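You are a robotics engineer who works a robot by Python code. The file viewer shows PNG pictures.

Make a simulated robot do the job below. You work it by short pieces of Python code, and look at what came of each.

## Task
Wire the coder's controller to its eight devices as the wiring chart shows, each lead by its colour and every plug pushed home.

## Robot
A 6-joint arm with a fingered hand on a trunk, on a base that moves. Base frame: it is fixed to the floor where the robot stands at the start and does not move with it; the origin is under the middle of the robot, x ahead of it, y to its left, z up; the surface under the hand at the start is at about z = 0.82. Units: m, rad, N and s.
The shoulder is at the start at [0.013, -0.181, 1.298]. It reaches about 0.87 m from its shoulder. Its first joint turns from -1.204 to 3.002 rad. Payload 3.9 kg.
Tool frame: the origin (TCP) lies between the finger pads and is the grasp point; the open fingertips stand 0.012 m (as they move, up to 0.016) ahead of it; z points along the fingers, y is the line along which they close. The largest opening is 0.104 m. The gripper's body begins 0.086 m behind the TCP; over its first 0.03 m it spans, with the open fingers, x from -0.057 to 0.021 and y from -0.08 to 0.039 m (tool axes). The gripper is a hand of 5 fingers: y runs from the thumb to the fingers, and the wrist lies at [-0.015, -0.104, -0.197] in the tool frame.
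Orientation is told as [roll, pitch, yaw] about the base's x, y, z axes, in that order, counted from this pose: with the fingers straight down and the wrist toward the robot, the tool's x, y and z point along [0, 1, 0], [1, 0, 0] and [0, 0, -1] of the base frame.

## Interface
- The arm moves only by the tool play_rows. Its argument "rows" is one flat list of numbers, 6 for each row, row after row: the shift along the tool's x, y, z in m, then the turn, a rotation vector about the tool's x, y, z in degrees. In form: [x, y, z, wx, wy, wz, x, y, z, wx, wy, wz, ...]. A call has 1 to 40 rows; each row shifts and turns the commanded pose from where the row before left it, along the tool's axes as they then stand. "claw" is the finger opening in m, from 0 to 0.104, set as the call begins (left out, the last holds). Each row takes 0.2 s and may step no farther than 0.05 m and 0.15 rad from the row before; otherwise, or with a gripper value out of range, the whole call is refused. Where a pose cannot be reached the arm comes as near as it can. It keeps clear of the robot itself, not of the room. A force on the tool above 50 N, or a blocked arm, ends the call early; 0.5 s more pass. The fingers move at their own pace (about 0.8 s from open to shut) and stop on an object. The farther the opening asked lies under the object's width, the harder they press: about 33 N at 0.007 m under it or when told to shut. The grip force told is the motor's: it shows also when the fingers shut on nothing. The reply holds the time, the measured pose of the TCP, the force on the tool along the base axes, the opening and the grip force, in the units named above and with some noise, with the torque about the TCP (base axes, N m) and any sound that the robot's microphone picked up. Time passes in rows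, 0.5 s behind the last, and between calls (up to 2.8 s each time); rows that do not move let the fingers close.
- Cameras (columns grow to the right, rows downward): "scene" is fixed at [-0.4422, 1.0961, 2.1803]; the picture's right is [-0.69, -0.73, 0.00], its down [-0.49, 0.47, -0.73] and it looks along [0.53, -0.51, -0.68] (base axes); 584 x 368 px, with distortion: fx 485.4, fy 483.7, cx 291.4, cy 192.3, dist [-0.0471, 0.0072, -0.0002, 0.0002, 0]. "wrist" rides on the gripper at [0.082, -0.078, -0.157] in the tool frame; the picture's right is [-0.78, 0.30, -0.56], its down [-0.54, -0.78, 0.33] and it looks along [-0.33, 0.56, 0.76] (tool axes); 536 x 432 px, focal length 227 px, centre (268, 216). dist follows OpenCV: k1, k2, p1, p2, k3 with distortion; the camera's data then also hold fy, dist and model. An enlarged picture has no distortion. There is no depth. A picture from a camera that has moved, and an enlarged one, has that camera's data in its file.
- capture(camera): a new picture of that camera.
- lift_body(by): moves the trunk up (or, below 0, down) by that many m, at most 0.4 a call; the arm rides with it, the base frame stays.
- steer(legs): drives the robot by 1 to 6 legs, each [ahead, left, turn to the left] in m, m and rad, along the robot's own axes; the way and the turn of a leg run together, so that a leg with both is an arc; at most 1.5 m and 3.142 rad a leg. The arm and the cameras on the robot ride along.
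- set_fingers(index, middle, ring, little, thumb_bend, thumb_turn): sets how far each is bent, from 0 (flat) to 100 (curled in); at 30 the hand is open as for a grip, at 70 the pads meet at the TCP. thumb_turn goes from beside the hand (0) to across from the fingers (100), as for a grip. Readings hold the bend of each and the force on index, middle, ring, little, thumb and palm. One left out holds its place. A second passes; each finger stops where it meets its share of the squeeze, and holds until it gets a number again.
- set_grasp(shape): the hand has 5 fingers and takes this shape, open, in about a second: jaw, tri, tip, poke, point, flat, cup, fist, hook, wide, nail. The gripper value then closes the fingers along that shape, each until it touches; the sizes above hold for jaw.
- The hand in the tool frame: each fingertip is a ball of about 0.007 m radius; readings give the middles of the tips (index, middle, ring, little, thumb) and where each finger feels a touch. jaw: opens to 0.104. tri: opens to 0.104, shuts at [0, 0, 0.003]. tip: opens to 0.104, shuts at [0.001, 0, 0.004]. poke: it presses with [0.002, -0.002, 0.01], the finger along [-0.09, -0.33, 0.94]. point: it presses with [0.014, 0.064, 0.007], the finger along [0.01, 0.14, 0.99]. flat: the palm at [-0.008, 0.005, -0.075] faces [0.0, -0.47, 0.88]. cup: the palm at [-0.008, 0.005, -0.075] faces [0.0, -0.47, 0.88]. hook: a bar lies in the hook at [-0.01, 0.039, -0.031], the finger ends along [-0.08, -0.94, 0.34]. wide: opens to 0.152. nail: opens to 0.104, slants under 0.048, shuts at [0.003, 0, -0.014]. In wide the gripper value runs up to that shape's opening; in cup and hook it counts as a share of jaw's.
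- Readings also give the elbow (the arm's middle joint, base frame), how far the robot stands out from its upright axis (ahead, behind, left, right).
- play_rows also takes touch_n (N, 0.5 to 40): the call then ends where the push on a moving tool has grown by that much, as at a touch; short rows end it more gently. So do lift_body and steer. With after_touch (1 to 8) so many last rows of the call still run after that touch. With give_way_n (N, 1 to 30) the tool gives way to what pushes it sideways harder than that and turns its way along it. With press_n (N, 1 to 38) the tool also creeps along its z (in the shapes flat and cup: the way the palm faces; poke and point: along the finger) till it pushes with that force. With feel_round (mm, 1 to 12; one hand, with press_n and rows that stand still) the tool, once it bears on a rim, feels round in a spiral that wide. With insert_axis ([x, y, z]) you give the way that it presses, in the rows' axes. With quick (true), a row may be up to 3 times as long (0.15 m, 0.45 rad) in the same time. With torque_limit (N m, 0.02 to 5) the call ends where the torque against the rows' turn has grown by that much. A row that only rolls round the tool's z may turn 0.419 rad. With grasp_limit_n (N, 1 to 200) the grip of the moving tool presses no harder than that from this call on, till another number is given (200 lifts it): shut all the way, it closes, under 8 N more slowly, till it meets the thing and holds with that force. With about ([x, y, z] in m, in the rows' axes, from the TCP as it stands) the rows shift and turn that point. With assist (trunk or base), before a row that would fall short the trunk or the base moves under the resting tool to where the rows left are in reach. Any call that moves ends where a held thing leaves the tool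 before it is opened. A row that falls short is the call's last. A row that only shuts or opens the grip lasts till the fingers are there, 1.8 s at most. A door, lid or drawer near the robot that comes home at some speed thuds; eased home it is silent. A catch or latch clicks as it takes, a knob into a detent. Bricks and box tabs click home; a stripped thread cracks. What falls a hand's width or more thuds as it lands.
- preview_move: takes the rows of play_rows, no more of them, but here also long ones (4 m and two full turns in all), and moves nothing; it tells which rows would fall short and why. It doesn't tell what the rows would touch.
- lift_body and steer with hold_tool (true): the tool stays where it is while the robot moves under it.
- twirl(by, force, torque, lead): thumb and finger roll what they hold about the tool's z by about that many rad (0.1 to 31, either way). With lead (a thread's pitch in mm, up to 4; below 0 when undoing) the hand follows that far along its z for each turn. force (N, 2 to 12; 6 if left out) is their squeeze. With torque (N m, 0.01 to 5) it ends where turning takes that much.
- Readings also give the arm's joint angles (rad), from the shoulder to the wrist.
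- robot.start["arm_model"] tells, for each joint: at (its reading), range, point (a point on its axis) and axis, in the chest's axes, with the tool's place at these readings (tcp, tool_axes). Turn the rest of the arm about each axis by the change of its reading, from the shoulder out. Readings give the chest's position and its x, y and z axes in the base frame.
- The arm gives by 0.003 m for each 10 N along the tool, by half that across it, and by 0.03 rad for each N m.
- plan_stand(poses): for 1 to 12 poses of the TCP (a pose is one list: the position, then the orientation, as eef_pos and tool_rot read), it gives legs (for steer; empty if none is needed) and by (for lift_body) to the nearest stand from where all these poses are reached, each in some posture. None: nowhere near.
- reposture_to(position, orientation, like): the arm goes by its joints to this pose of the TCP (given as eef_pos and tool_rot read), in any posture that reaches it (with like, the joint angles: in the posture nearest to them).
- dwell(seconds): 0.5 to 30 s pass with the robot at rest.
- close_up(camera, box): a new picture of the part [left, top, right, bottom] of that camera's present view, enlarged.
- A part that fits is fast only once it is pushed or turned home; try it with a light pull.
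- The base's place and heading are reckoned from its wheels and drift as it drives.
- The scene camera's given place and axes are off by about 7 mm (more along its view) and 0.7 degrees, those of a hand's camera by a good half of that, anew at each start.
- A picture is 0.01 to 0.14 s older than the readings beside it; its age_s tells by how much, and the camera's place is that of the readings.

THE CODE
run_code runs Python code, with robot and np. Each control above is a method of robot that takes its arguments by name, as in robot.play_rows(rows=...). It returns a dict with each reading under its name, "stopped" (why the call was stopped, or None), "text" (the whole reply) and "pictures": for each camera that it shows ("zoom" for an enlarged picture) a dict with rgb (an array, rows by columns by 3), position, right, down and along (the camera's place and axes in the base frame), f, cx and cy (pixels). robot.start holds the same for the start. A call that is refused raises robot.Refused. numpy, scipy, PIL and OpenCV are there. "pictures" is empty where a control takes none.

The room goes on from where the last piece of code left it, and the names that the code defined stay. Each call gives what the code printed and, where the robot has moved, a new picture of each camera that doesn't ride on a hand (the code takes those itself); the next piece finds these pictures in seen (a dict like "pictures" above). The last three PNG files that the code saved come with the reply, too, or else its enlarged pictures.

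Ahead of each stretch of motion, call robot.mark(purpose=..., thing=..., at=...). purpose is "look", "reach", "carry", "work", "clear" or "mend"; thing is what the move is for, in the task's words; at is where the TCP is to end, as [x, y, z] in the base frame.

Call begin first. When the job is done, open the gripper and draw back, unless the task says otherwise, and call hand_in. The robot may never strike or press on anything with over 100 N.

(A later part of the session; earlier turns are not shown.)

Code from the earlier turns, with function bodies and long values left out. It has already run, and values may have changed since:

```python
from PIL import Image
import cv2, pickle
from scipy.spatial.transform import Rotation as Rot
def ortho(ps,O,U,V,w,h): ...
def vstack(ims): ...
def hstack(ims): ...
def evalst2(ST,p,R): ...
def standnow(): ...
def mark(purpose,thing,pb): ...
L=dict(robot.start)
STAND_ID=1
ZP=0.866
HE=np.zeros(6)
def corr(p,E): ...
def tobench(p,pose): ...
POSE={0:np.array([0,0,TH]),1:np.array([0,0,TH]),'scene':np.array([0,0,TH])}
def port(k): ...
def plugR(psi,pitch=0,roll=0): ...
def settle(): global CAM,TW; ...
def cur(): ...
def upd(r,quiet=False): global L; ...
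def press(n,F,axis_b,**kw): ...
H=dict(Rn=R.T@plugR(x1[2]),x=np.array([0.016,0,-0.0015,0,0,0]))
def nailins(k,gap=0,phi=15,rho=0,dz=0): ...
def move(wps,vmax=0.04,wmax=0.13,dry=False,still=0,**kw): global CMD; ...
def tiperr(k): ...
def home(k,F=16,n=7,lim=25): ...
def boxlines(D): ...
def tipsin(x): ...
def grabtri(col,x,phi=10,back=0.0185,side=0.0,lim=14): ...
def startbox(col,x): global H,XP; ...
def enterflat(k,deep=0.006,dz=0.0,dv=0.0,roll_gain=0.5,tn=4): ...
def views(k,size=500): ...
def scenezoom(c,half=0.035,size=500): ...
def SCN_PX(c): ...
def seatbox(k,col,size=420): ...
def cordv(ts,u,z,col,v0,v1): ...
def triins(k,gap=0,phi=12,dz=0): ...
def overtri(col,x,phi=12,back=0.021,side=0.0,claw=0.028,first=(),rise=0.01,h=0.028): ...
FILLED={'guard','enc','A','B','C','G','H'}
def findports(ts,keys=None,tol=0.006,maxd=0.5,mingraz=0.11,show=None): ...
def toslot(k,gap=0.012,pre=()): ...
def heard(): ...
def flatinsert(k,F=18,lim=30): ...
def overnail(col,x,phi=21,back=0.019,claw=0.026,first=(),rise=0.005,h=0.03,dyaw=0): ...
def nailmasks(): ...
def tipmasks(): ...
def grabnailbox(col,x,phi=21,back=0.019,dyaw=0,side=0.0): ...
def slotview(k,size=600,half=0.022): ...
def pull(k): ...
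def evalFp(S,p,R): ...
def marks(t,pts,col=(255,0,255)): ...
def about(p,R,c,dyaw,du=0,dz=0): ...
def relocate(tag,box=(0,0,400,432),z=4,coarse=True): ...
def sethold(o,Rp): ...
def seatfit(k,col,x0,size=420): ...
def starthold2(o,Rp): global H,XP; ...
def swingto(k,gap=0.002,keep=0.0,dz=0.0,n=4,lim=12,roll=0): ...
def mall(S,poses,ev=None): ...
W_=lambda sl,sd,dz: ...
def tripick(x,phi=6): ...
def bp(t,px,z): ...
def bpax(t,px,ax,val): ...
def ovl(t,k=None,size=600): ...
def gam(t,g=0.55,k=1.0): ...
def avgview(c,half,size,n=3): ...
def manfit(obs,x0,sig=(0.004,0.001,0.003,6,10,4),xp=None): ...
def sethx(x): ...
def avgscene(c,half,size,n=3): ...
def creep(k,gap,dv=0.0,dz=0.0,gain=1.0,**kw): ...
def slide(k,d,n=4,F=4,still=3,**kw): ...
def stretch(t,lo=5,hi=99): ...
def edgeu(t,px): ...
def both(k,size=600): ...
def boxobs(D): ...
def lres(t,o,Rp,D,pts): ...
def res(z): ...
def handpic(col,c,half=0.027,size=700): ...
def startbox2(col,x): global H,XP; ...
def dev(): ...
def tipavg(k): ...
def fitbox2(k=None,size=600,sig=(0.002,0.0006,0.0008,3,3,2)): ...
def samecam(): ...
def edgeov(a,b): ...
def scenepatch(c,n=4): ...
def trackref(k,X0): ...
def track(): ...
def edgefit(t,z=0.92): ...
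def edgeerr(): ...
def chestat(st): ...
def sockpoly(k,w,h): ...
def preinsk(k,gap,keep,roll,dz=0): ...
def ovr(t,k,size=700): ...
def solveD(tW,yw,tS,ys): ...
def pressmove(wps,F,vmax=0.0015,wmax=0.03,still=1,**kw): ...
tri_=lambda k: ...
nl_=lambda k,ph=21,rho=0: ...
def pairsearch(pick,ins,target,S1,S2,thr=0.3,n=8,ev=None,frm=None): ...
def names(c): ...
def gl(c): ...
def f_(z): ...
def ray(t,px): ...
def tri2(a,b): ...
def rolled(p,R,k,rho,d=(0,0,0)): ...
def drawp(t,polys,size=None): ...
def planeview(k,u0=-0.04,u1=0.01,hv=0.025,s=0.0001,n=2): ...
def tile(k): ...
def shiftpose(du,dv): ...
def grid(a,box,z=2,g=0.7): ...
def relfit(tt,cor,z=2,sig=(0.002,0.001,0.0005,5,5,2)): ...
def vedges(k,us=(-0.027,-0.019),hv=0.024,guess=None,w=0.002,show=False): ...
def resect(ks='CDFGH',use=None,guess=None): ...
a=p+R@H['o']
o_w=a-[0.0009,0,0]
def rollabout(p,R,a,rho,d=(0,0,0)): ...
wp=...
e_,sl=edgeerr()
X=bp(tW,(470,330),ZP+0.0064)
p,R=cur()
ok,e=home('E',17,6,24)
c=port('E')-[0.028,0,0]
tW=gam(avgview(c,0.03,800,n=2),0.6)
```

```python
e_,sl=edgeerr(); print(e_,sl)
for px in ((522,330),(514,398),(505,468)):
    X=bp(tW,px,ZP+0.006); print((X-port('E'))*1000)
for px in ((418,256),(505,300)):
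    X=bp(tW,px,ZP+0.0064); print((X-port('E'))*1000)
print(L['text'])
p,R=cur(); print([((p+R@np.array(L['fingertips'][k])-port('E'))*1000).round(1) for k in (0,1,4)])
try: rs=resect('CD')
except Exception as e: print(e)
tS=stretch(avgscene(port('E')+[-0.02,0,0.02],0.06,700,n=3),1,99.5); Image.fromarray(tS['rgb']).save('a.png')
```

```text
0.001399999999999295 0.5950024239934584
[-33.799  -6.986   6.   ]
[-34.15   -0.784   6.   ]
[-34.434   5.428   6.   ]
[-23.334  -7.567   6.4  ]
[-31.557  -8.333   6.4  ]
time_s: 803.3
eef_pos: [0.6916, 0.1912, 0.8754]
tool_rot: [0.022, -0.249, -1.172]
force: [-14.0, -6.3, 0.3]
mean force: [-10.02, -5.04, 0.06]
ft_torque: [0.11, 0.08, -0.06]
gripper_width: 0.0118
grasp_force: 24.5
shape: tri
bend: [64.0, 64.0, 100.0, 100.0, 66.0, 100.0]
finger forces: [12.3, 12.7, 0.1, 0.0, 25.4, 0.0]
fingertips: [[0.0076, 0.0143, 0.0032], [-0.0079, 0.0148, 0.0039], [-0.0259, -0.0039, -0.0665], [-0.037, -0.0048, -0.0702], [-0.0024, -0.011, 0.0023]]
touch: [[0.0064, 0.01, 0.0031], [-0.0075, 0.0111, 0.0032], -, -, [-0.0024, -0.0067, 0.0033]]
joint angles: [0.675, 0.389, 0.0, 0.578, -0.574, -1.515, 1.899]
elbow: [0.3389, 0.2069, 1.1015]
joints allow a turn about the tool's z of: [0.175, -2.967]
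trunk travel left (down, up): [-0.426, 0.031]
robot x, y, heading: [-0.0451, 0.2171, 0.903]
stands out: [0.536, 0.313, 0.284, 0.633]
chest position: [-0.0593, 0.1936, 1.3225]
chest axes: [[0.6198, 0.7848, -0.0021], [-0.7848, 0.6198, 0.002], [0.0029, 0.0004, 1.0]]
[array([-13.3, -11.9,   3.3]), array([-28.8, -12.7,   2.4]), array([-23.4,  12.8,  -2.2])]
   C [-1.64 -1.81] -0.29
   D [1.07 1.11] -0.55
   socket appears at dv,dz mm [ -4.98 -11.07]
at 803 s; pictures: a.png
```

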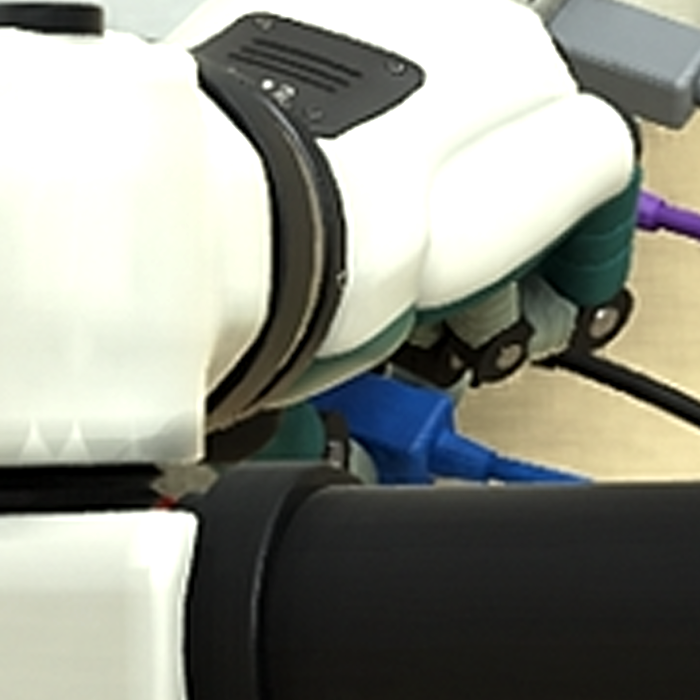

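```python
ok,e=home('E',20,6,29); print(ok,L['finger forces'],L['fingertips'])
def rearu(k,Lb=0.0303):
    c=port(k)-[0.028,0,0]; t=gam(avgview(c,0.03,800,n=2),0.6); e_,sl=edgeerr()
    o=port(k)+[-0.022,-0.004,0.006]; im=ortho([t],o,np.array([-0.0001,0,0]),np.array([0,0.0001,0]),200,40).astype(np.float32).mean(0)
    df=np.linalg.norm(im[6:]-im[:-6],axis=1); j=df[20:].argmax()+20; u=-0.022-(j+3)*0.0001-e_; print('rear at %.1f mm, gap %.1f'%(u*1000,(-u-Lb)*1000),'edge %.1f'%(e_*1000)); return t
tW=rearu('E'); Image.fromarray(tW['rgb']).save('a.png')
```

```text
t 804.7 stop None tcp [716.4 -69.2 875.5] rd-cam [ 0.4 -1.5 -0.1] F [-17.4  -2.1   1.9] w 0.011 g 28.4 ff 15.6 28.9
    ['mean force: [-14.78, -8.06, 1.76]', 'touch: [[0.0073, 0.0101, 0.0036], [-0.0064, 0.0117, 0.0023], -, -, [-0.0052, -0.0063, 0.002]]']
tip - socket mm [13.2 -1.3  0.6] yaw,pitch,roll [-0.7 -0.4  0.1]
False [15.6, 15.7, 0.0, 0.0, 28.9, 0.0] [[0.0076, 0.0143, 0.0032], [-0.0057, 0.0152, 0.0039], [-0.0259, -0.0039, -0.0665], [-0.0368, -0.0046, -0.0708], [-0.0055, -0.0098, 0.0017]]
rear at -24.1 mm, gap -6.2 edge -1.8
at 805 s; pictures: scene, a.png
```

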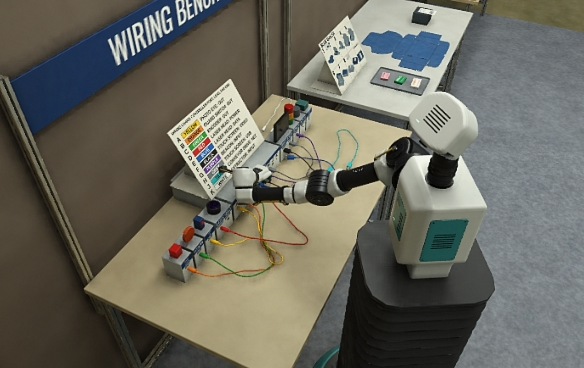

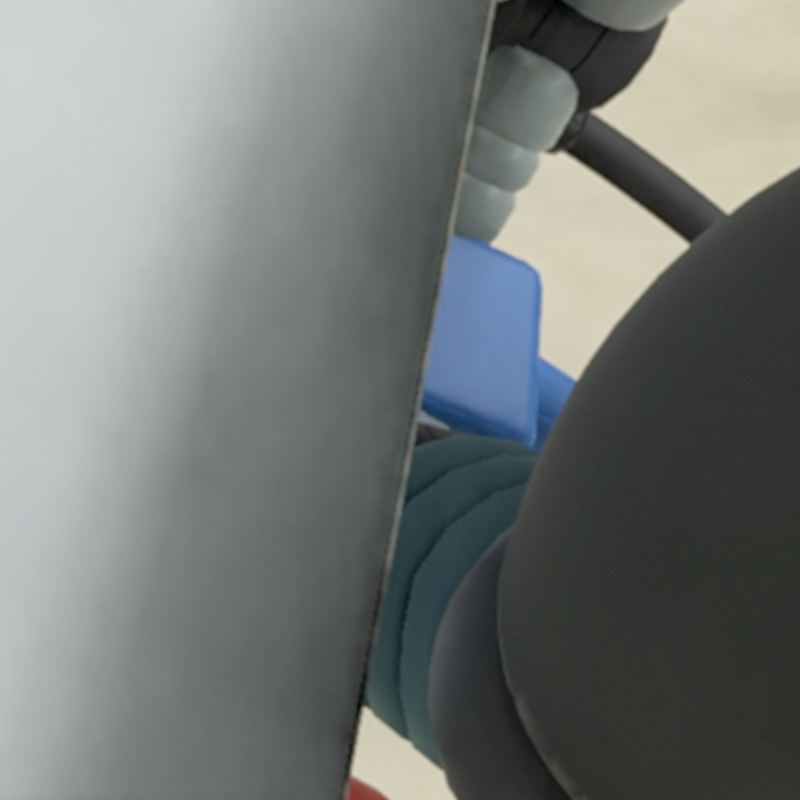

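```python
p,R=cur(); mark('mend','blue lead plug in controller port E',p+[-0.015,0,0.03])
move([(p+[-0.003,0,0],R),(p+[-0.0055,0.0005,0],R)],vmax=0.003)
p,R=cur(); pn,Rn_=nailins('E',0.0055+0.021,21); print(pn)
move([(p+[-0.002,0,0.001],R,0.002),(p+[-0.006,0.001,0.008],R,0.005),(p+[-0.012,0.002,0.024],R,0.012),(pn+[-0.004,0,0.050],Rn_,0.015)],claw=0.018,wmax=0.12,still=1); settle()
Image.fromarray(CAM['rgb']).resize((1072,864)).save('a.png')
```

```text
t 805.7 stop None tcp [716.8 -67.7 874. ] rd-cam [ 2.4 -2.8  0.4] F [-5.8 -3.3 -0.8] w 0.0114 g 28.8 ff 17.1 27.7
    ['touch: [[0.0072, 0.0106, 0.0029], [-0.0122, 0.0111, 0.0042], -, -, [-0.0049, -0.0063, 0.0031]]']
    miss mm [ 5.9  1.  -1.5] deg [ 0.02 -0.33  0.32] margin 0.46
[ 0.694 -0.071  0.857]
t 810.5 stop None tcp [690.9 -69.4 906.9] rd-cam [ 3.  -1.1  1. ] F [-0.3  0.3 -0.1] w 0.0158 g 0.1 ff 0.0 0.0
    miss mm [ 1.   1.3 -0. ] deg [-0.11  0.25  0.39] margin 0.36
at 810 s; pictures: scene, a.png
```

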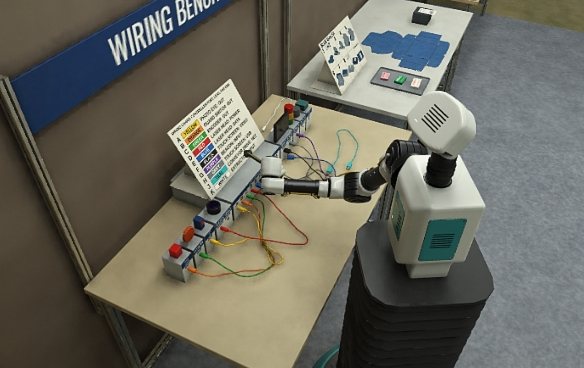

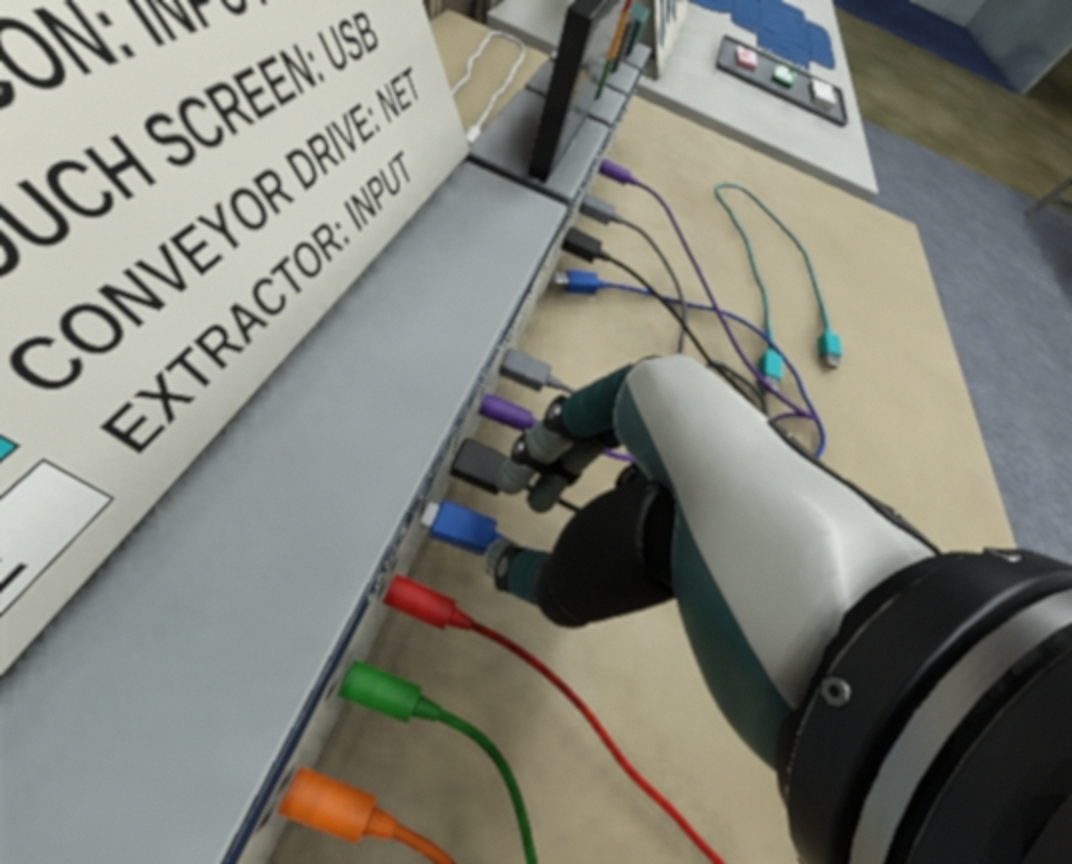

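```python
print(edgeerr())
ks=['C','D','E','F']
PV={k:planeview(k,hv=0.02,u0=-0.055,u1=0.008) for k in ks}
def tile(k):
    im=PV[k].copy(); im=np.clip(im*1.3,0,255).astype(np.uint8); cv2.line(im,(80,0),(80,399),(255,0,255),1); cv2.line(im,(0,200),(im.shape[1],200),(255,0,255),1); cv2.putText(im,k,(380,30),0,1,(0,0,0),2); return Image.fromarray(im)
vstack([hstack([tile(k) for k in ks[:2]]),hstack([tile(k) for k in ks[2:]])]).save('a.png')
tS=stretch(avgscene(port('E')+[-0.015,0,0.0],0.04,700,n=3),1,99.5); Image.fromarray(tS['rgb']).save('b.png'); print(tobench(corr(CAM,HE),POSE[STAND_ID])['position'])
```

```text
(np.float64(-0.0009000000000005457), np.float64(-0.15096780150855568))
[0.709 0.007 1.09 ]
at 810 s; pictures: a.png, b.png
```

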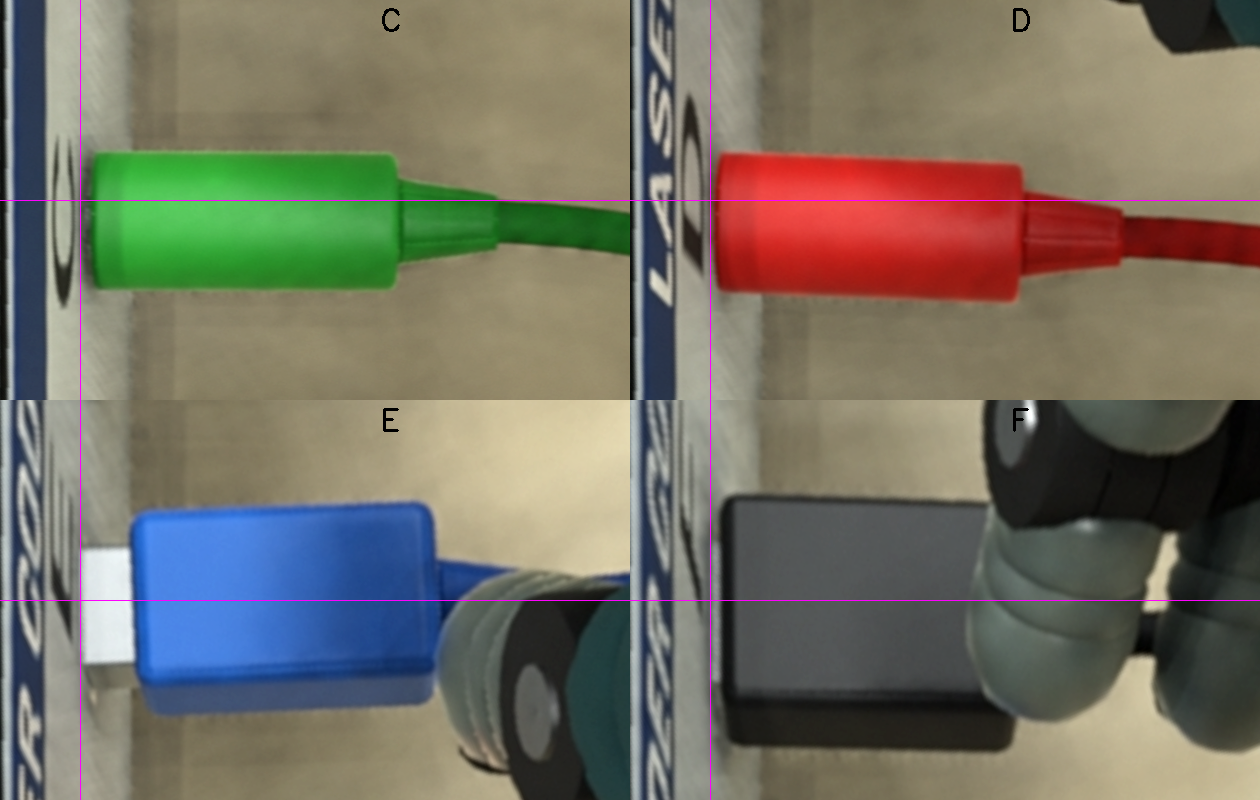

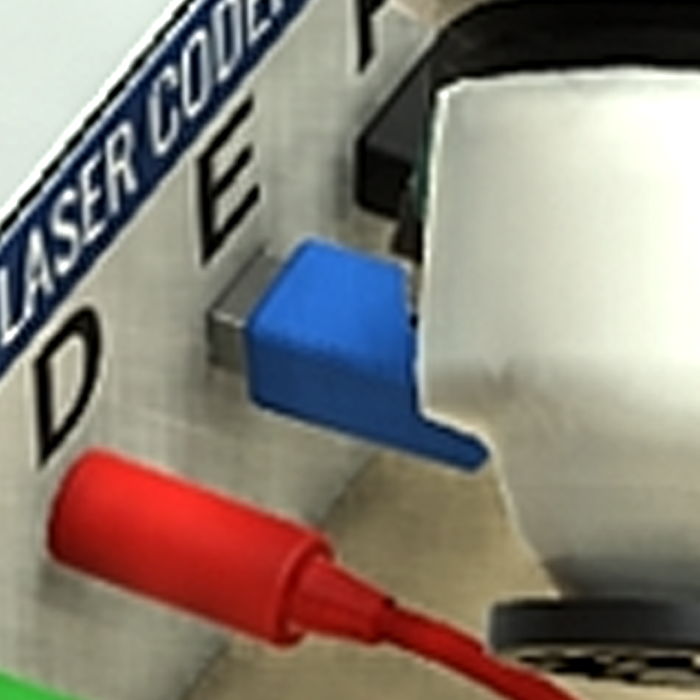

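```python
shiftpose(-0.0009,0.0018)
upd(robot.set_grasp(shape='nail'))
pn,Rn_=nailins('E',0.027,21); pn=pn+[0,-0.0012,-0.001]; mark('work','blue lead plug into controller port E',pn+[0.007,0,0])
p,R=cur()
move([(p+[-0.001,0,-0.004],Rn_,0.003),(pn+[-0.002,0,0.022],Rn_,0.012)],claw=0.017,still=1); settle()
def tipsat(k,idx=(0,4)):
    p,R=cur(); print('   tips - socket',[((p+R@np.array(L['fingertips'][i])-port(k))*1000).round(1) for i in idx],L['finger forces'],L['bend'])
tipsat('E'); print(edgeerr())
c=port('E')+[-0.035,0,0.01]; hstack([Image.fromarray(gam(avgview(c,0.035,700,n=2),0.7)['rgb']),Image.fromarray(stretch(avgscene(c,0.05,700,n=2),1,99.5)['rgb'])]).save('a.png')
```

```text
t 811.4 stop None tcp [691.8 -71.2 906.8] rd-cam [ 2.9 -1.2  1. ] F [-0.5 -0.6 -0.5] w 0.0922 g 0.0 ff 0.0 0.0
t 813.3 stop None tcp [692.6 -73.  879. ] rd-cam [ 1.6 -1.3  0.6] F [-0.2  0.4  0.5] w 0.0183 g 0.0 ff 0.0 0.1
    miss mm [ 1.2 -1.1  1.1] deg [ 0.16 -0.17 -0.12] margin 0.42
   tips - socket [array([-44.3, -15.6,  21.9]), array([-45.6,  17.1,  23.3])] [0.0, 0.0, 0.0, 0.1, 0.1, 0.0] [73.0, 93.0, 95.0, 96.0, 50.0, 100.0]
(np.float64(0.001349999999999227), np.float64(-0.1725100590297423))
at 813 s; pictures: scene, a.png
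```

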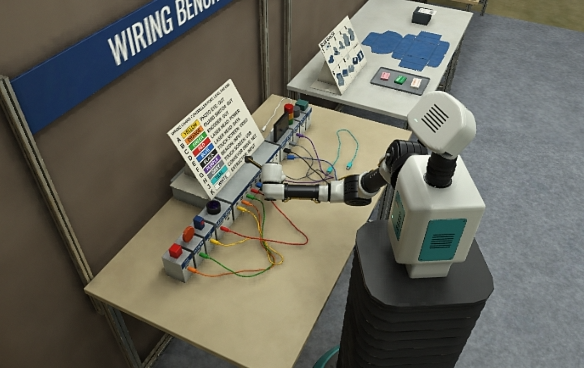

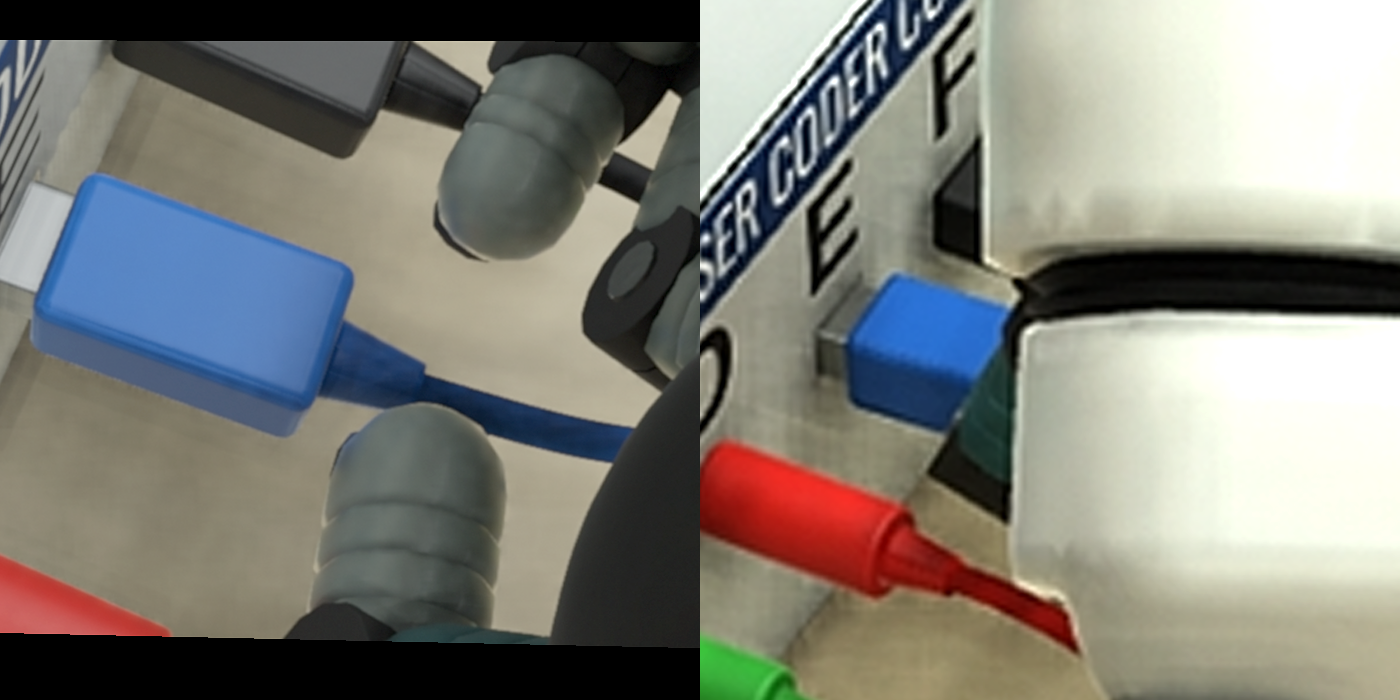

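```python
shiftpose(0.0008,0)
pn,Rn_=nailins('E',0.0265,21,15); pn=pn+[0,-0.0012,-0.001]
print(mall([tuple(standnow())],[(pn,Rn_),(pn+[0.012,0,0],Rn_)],evalst2))
move([(pn+[-0.001,0,0.014],Rn_,0.005),(pn,Rn_,0.005)],claw=0.0125,wmax=0.1,still=1); settle()
tipsat('E'); print(edgeerr())
c=port('E')+[-0.03,0,0.0]; tW=gam(avgview(c,0.035,700,n=2),0.7); hstack([Image.fromarray(tW['rgb']),Image.fromarray(stretch(avgscene(c,0.05,700,n=2),1,99.5)['rgb'])]).save('a.png')
```

```text
[0.607]
t 815.4 stop None tcp [693.7 -66.5 858.8] rd-cam [ 2.6 -4.2 -0.2] F [-0.4  1.5  2. ] w 0.0124 g 0.1 ff 3.3 0.1
    ['touch: [[0.0027, 0.0357, -0.0179], -, -, -, -]']
    miss mm [-0.2  1.7  2.3] deg [-0.16 -0.19 -0.08] margin 0.50
   tips - socket [array([-43.8, -10.4,  -1.4]), array([-44. ,  14.7,   6.6])] [3.3, 0.0, 0.0, 0.0, 0.1, 0.1] [74.0, 93.0, 95.0, 96.0, 50.0, 100.0]
(np.float64(9.99999999994543e-05), np.float64(-0.17537087374165813))
at 815 s; pictures: scene, a.png
```

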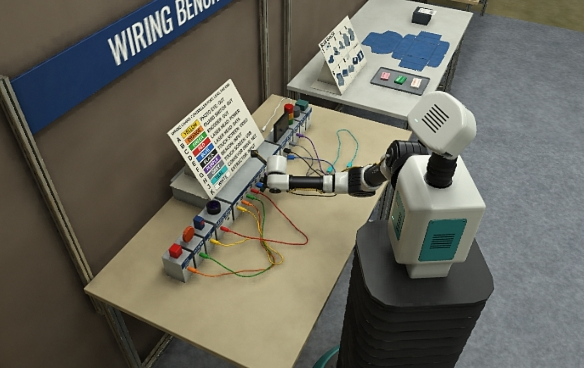

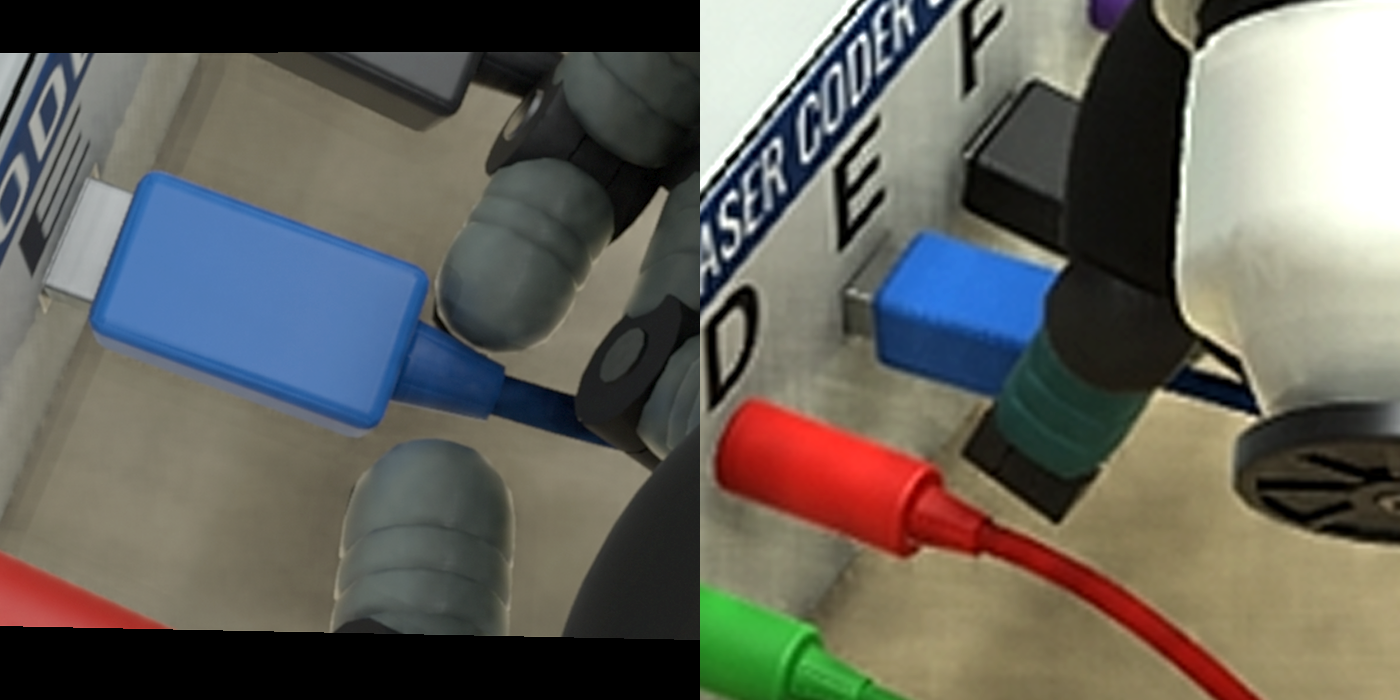

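```python
print((bp(tW,(465,372),ZP)-port('E'))*1000)
p,R=cur(); a=p+R@np.mean(np.array(L['fingertips'])[[0,4]],0)
move([rollabout(p,R,a,-4,(0,0,0)),rollabout(p,R,a,-8,(0,-0.0003,-0.001))],wmax=0.07,claw=0.0,grasp_limit_n=10,still=2); settle()
tipsat('E'); print(edgeerr())
c=port('E')+[-0.03,0,0.0]; tW=gam(avgview(c,0.035,700,n=2),0.7); hstack([Image.fromarray(tW['rgb']),Image.fromarray(stretch(avgscene(c,0.05,700,n=2),1,99.5)['rgb'])]).save('a.png')
```

```text
[-41.605  -2.35    0.   ]
t 817.1 stop None tcp [694.1 -71.2 856.1] rd-cam [ 0.3 -1.1  0.1] F [-2.9 -0.7  0.5] w 0.0035 g 10.6 ff 6.6 5.1
    ['mean force: [-1.89, -1.39, 0.32]', 'touch: [[0.0057, 0.0029, -0.0132], -, -, -, [0.0028, -0.0055, -0.0137]]']
    miss mm [ 0.4 -2.4 -1.6] deg [ 0.16  0.17 -0.07] margin 0.57
   tips - socket [array([-41.3,  -9.1,  -0.7]), array([-43.7,   8.8,   2.8])] [6.6, 0.1, 0.0, 0.0, 5.1, 0.0] [75.0, 100.0, 100.0, 100.0, 50.0, 100.0]
(np.float64(0.0002999999999993861), np.float64(-0.1787266974182923))
at 817 s; pictures: scene, a.png
```

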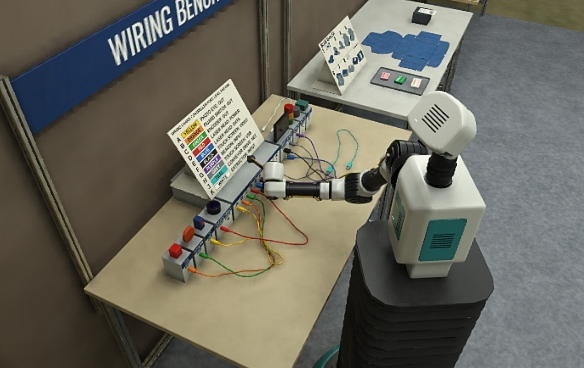

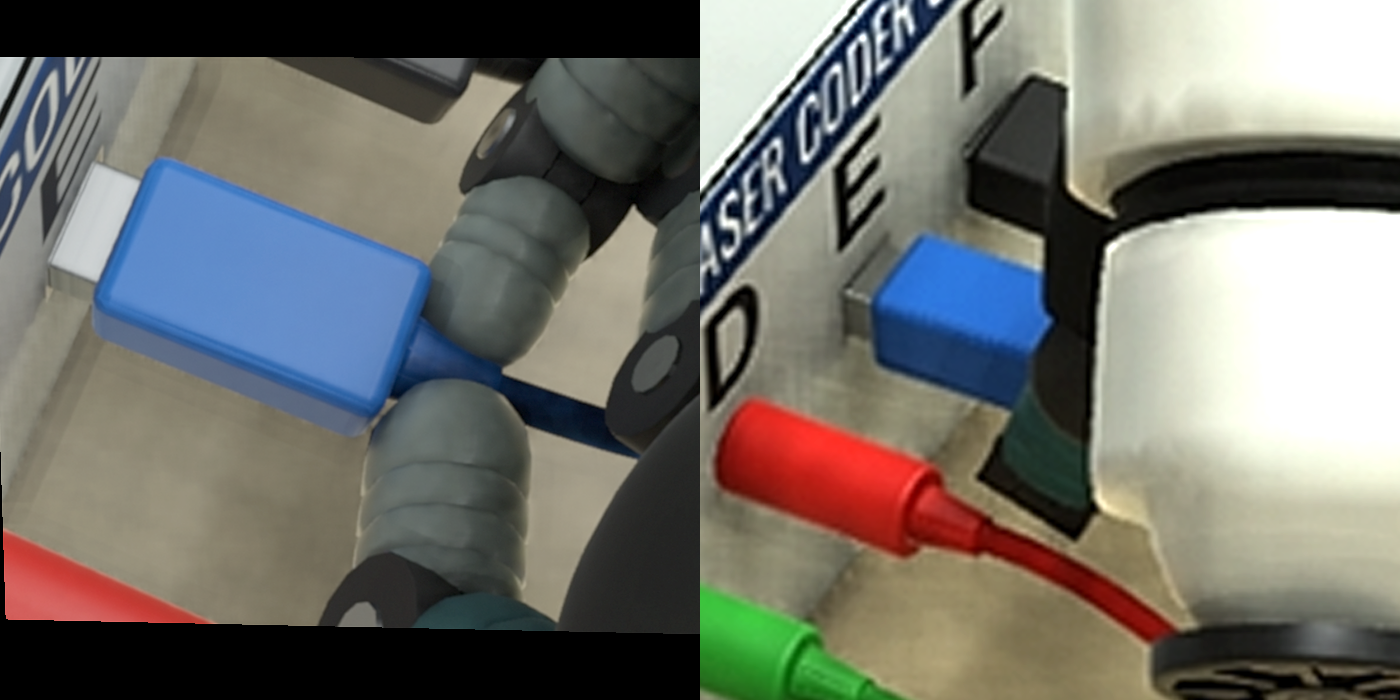

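```python
sethold(port('E')+[-0.0052,0,0],plugR(0))
ok,e=home('E',17,7,20); print(ok); tipsat('E')
def twoview(k,half=0.035,u=-0.03):
    c=port(k)+[u,0,0.0]; tW=gam(avgview(c,half,700,n=2),0.7); hstack([Image.fromarray(tW['rgb']),Image.fromarray(stretch(avgscene(c,0.05,700,n=2),1,99.5)['rgb'])]).save('a.png'); return tW
tW=twoview('E')
```

```text
t 818.6 stop None tcp [695.  -73.2 853.5] rd-cam [ 2.3 -0.9 -0.4] F [-16.1  -1.9   0.1] w 0.0015 g 20.0 ff 29.2 15.3
    ['mean force: [-10.39, -5.5, 0.08]', 'touch: [[0.0045, 0.0035, -0.0113], -, -, -, [0.0044, -0.0039, -0.0122]]']
tip - socket mm [ 8.6 -2.1 -2.8] yaw,pitch,roll [-0.2 -0.3  0.1]
False
   tips - socket [array([-40.4, -11.1,  -3.2]), array([-43.5,   5.9,   0. ])] [29.2, 0.0, 0.0, 0.1, 15.3, 0.0] [76.0, 100.0, 100.0, 100.0, 50.0, 100.0]
at 819 s; pictures: scene, a.png
```

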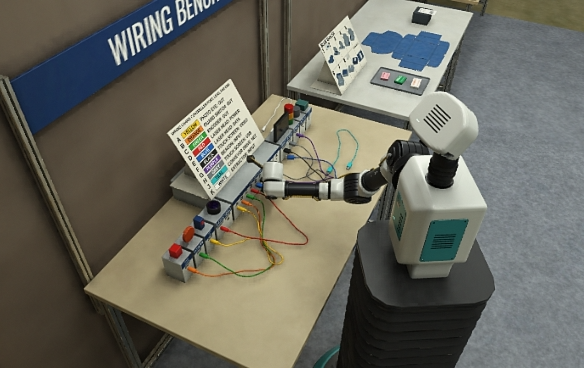

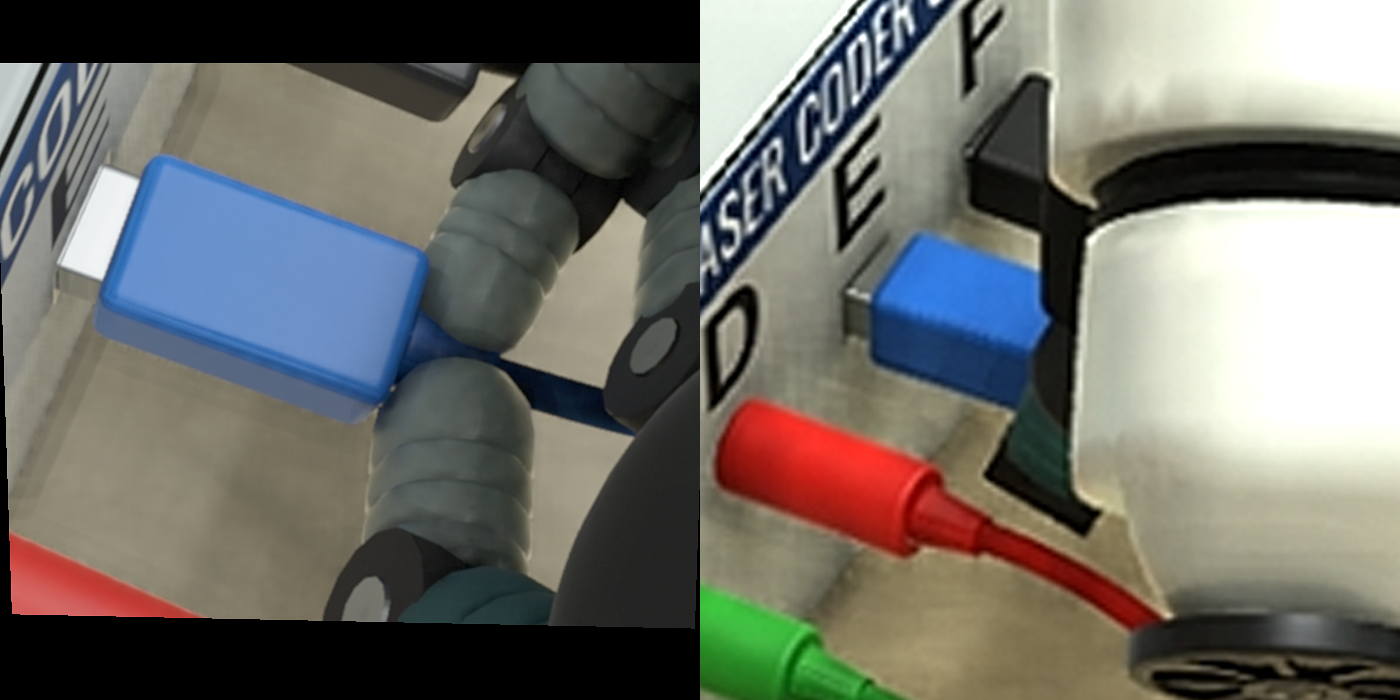

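```python
p,R=cur(); ax=[float(q) for q in R.T@np.array([1.,0,0])]
d=R.T@np.array([0,0.0004,0.0005]); r=upd(robot.play_rows(rows=(list(map(float,d))+[0.,0.,0.])*2+[0.]*6*6,press_n=26,insert_axis=ax,claw=0.0,grasp_limit_n=24)); tiperr('E'); tipsat('E')
tW=twoview('E')
```

```text
t 820.4 stop None tcp [699.4 -72.1 854.9] rd-cam [ 0.9 -1.7 -0.2] F [-27.8   1.5   1.6] w 0.0014 g 24.5 ff 37.2 21.5
    ['mean force: [-22.62, -8.57, 0.33]', 'touch: [[0.006, 0.0017, -0.0097], -, -, -, [0.0032, -0.0043, -0.013]]', 'heard: snap']
tip - socket mm [13.1 -1.1 -1.4] yaw,pitch,roll [-0.3 -0.4 -0.1]
   tips - socket [array([-35.9,  -9.9,  -1.8]), array([-39. ,   7.1,   1.4])] [37.2, 0.0, 0.0, 0.1, 21.5, 0.1] [76.0, 100.0, 100.0, 100.0, 50.0, 100.0]
at 820 s; pictures: scene, a.png
```

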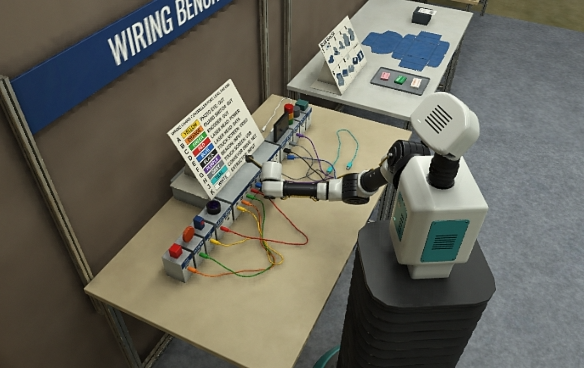

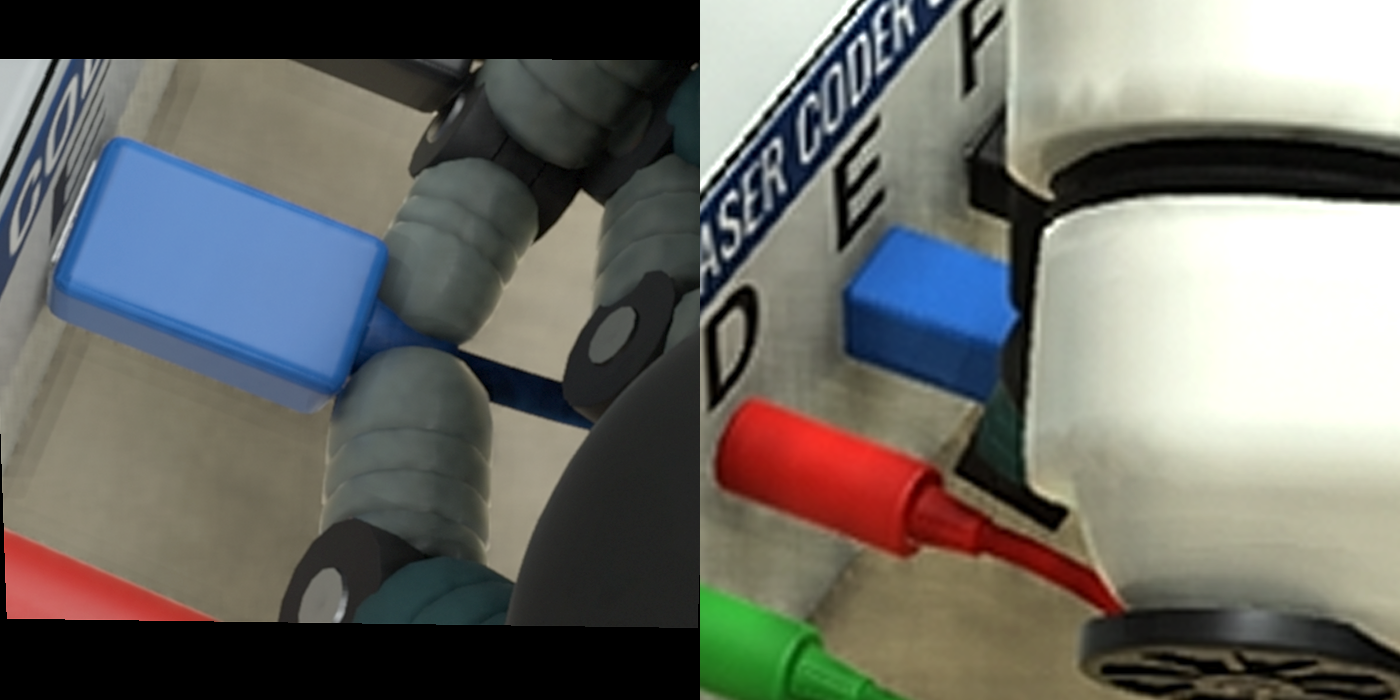

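```python
r=press(7,3,[-1,0,0]); tipsat('E'); tiperr('E')
tW=twoview('E')
```

```text
t 822.0 stop None tcp [695.7 -68.3 856.8] rd-cam [ 2.4 -3.4  0.8] F [ 5.7 -1.2 -1.1] w 0.0 g 24.4 ff 20.5 18.9
    ['mean force: [-0.85, -0.95, 0.14]', 'touch: [[0.0044, 0.0036, -0.0122], -, -, -, [0.0049, -0.0043, -0.0114]]']
   tips - socket [array([-40.3,  -4.3,  -1.5]), array([-42.1,  10.8,   2.1])] [20.5, 0.0, 0.0, 0.0, 18.9, 0.0] [76.0, 100.0, 100.0, 100.0, 50.0, 100.0]
tip - socket mm [9.2 3.  0.7] yaw,pitch,roll [ 0.1 -0.   0.1]
at 822 s; pictures: scene, a.png
```

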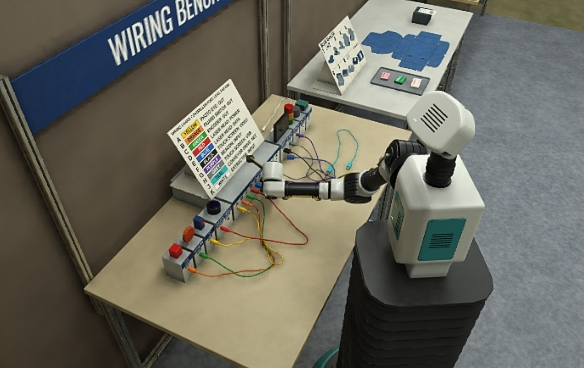

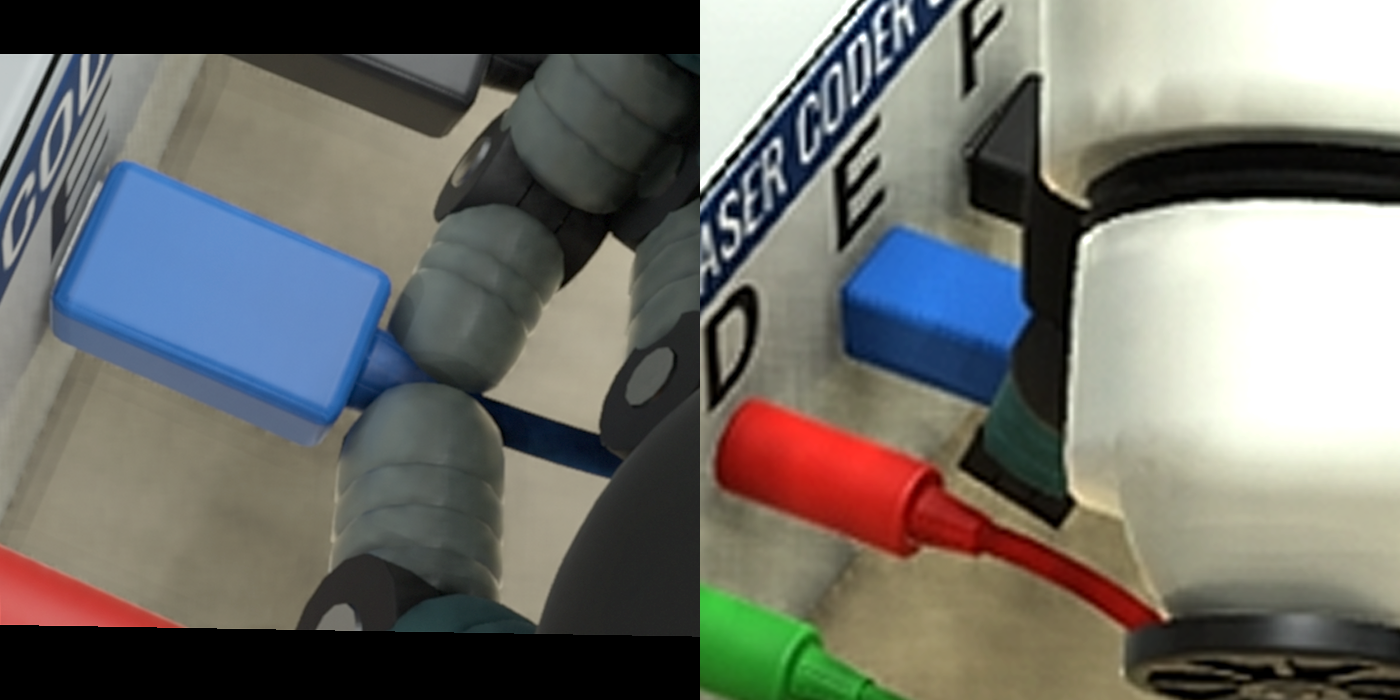

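```python
FILLED.add('E')
p,R=cur(); mark('clear','blue lead plug in controller port E',p+[-0.012,-0.02,0.045])
move([(p+[0,-0.0005,0.001],R,0.002),(p+[-0.003,-0.001,0.010],R,0.005),(p+[-0.008,-0.003,0.028],R,0.012),(p+[-0.014,-0.02,0.046],R,0.015)],claw=0.009,still=1); settle()
print(edgeerr())
ks=['D','E','F','G','H','C']
PV={k:planeview(k,hv=0.02,u0=-0.045,u1=0.008) for k in ks}
vstack([hstack([tile(k) for k in ks[:3]]),hstack([tile(k) for k in ks[3:]])]).save('a.png')
Image.fromarray(CAM['rgb']).resize((1072,864)).save('b.png'); print(tobench(corr(CAM,HE),POSE[STAND_ID])['position'])
```

```text
t 825.5 stop None tcp [681.3 -89.1 902.6] rd-cam [ 1.4 -3.3 -0.3] F [-0.6  0.2 -0.5] w 0.0105 g 0.1 ff 0.0 0.0
    miss mm [-0.3 -0.8 -0.2] deg [-0.12 -0.19 -0.01] margin 0.45
(np.float64(0.00024999999999943156), np.float64(-0.2078578769039767))
[ 0.699 -0.036  1.094]
at 825 s; pictures: scene, a.png, b.png
```

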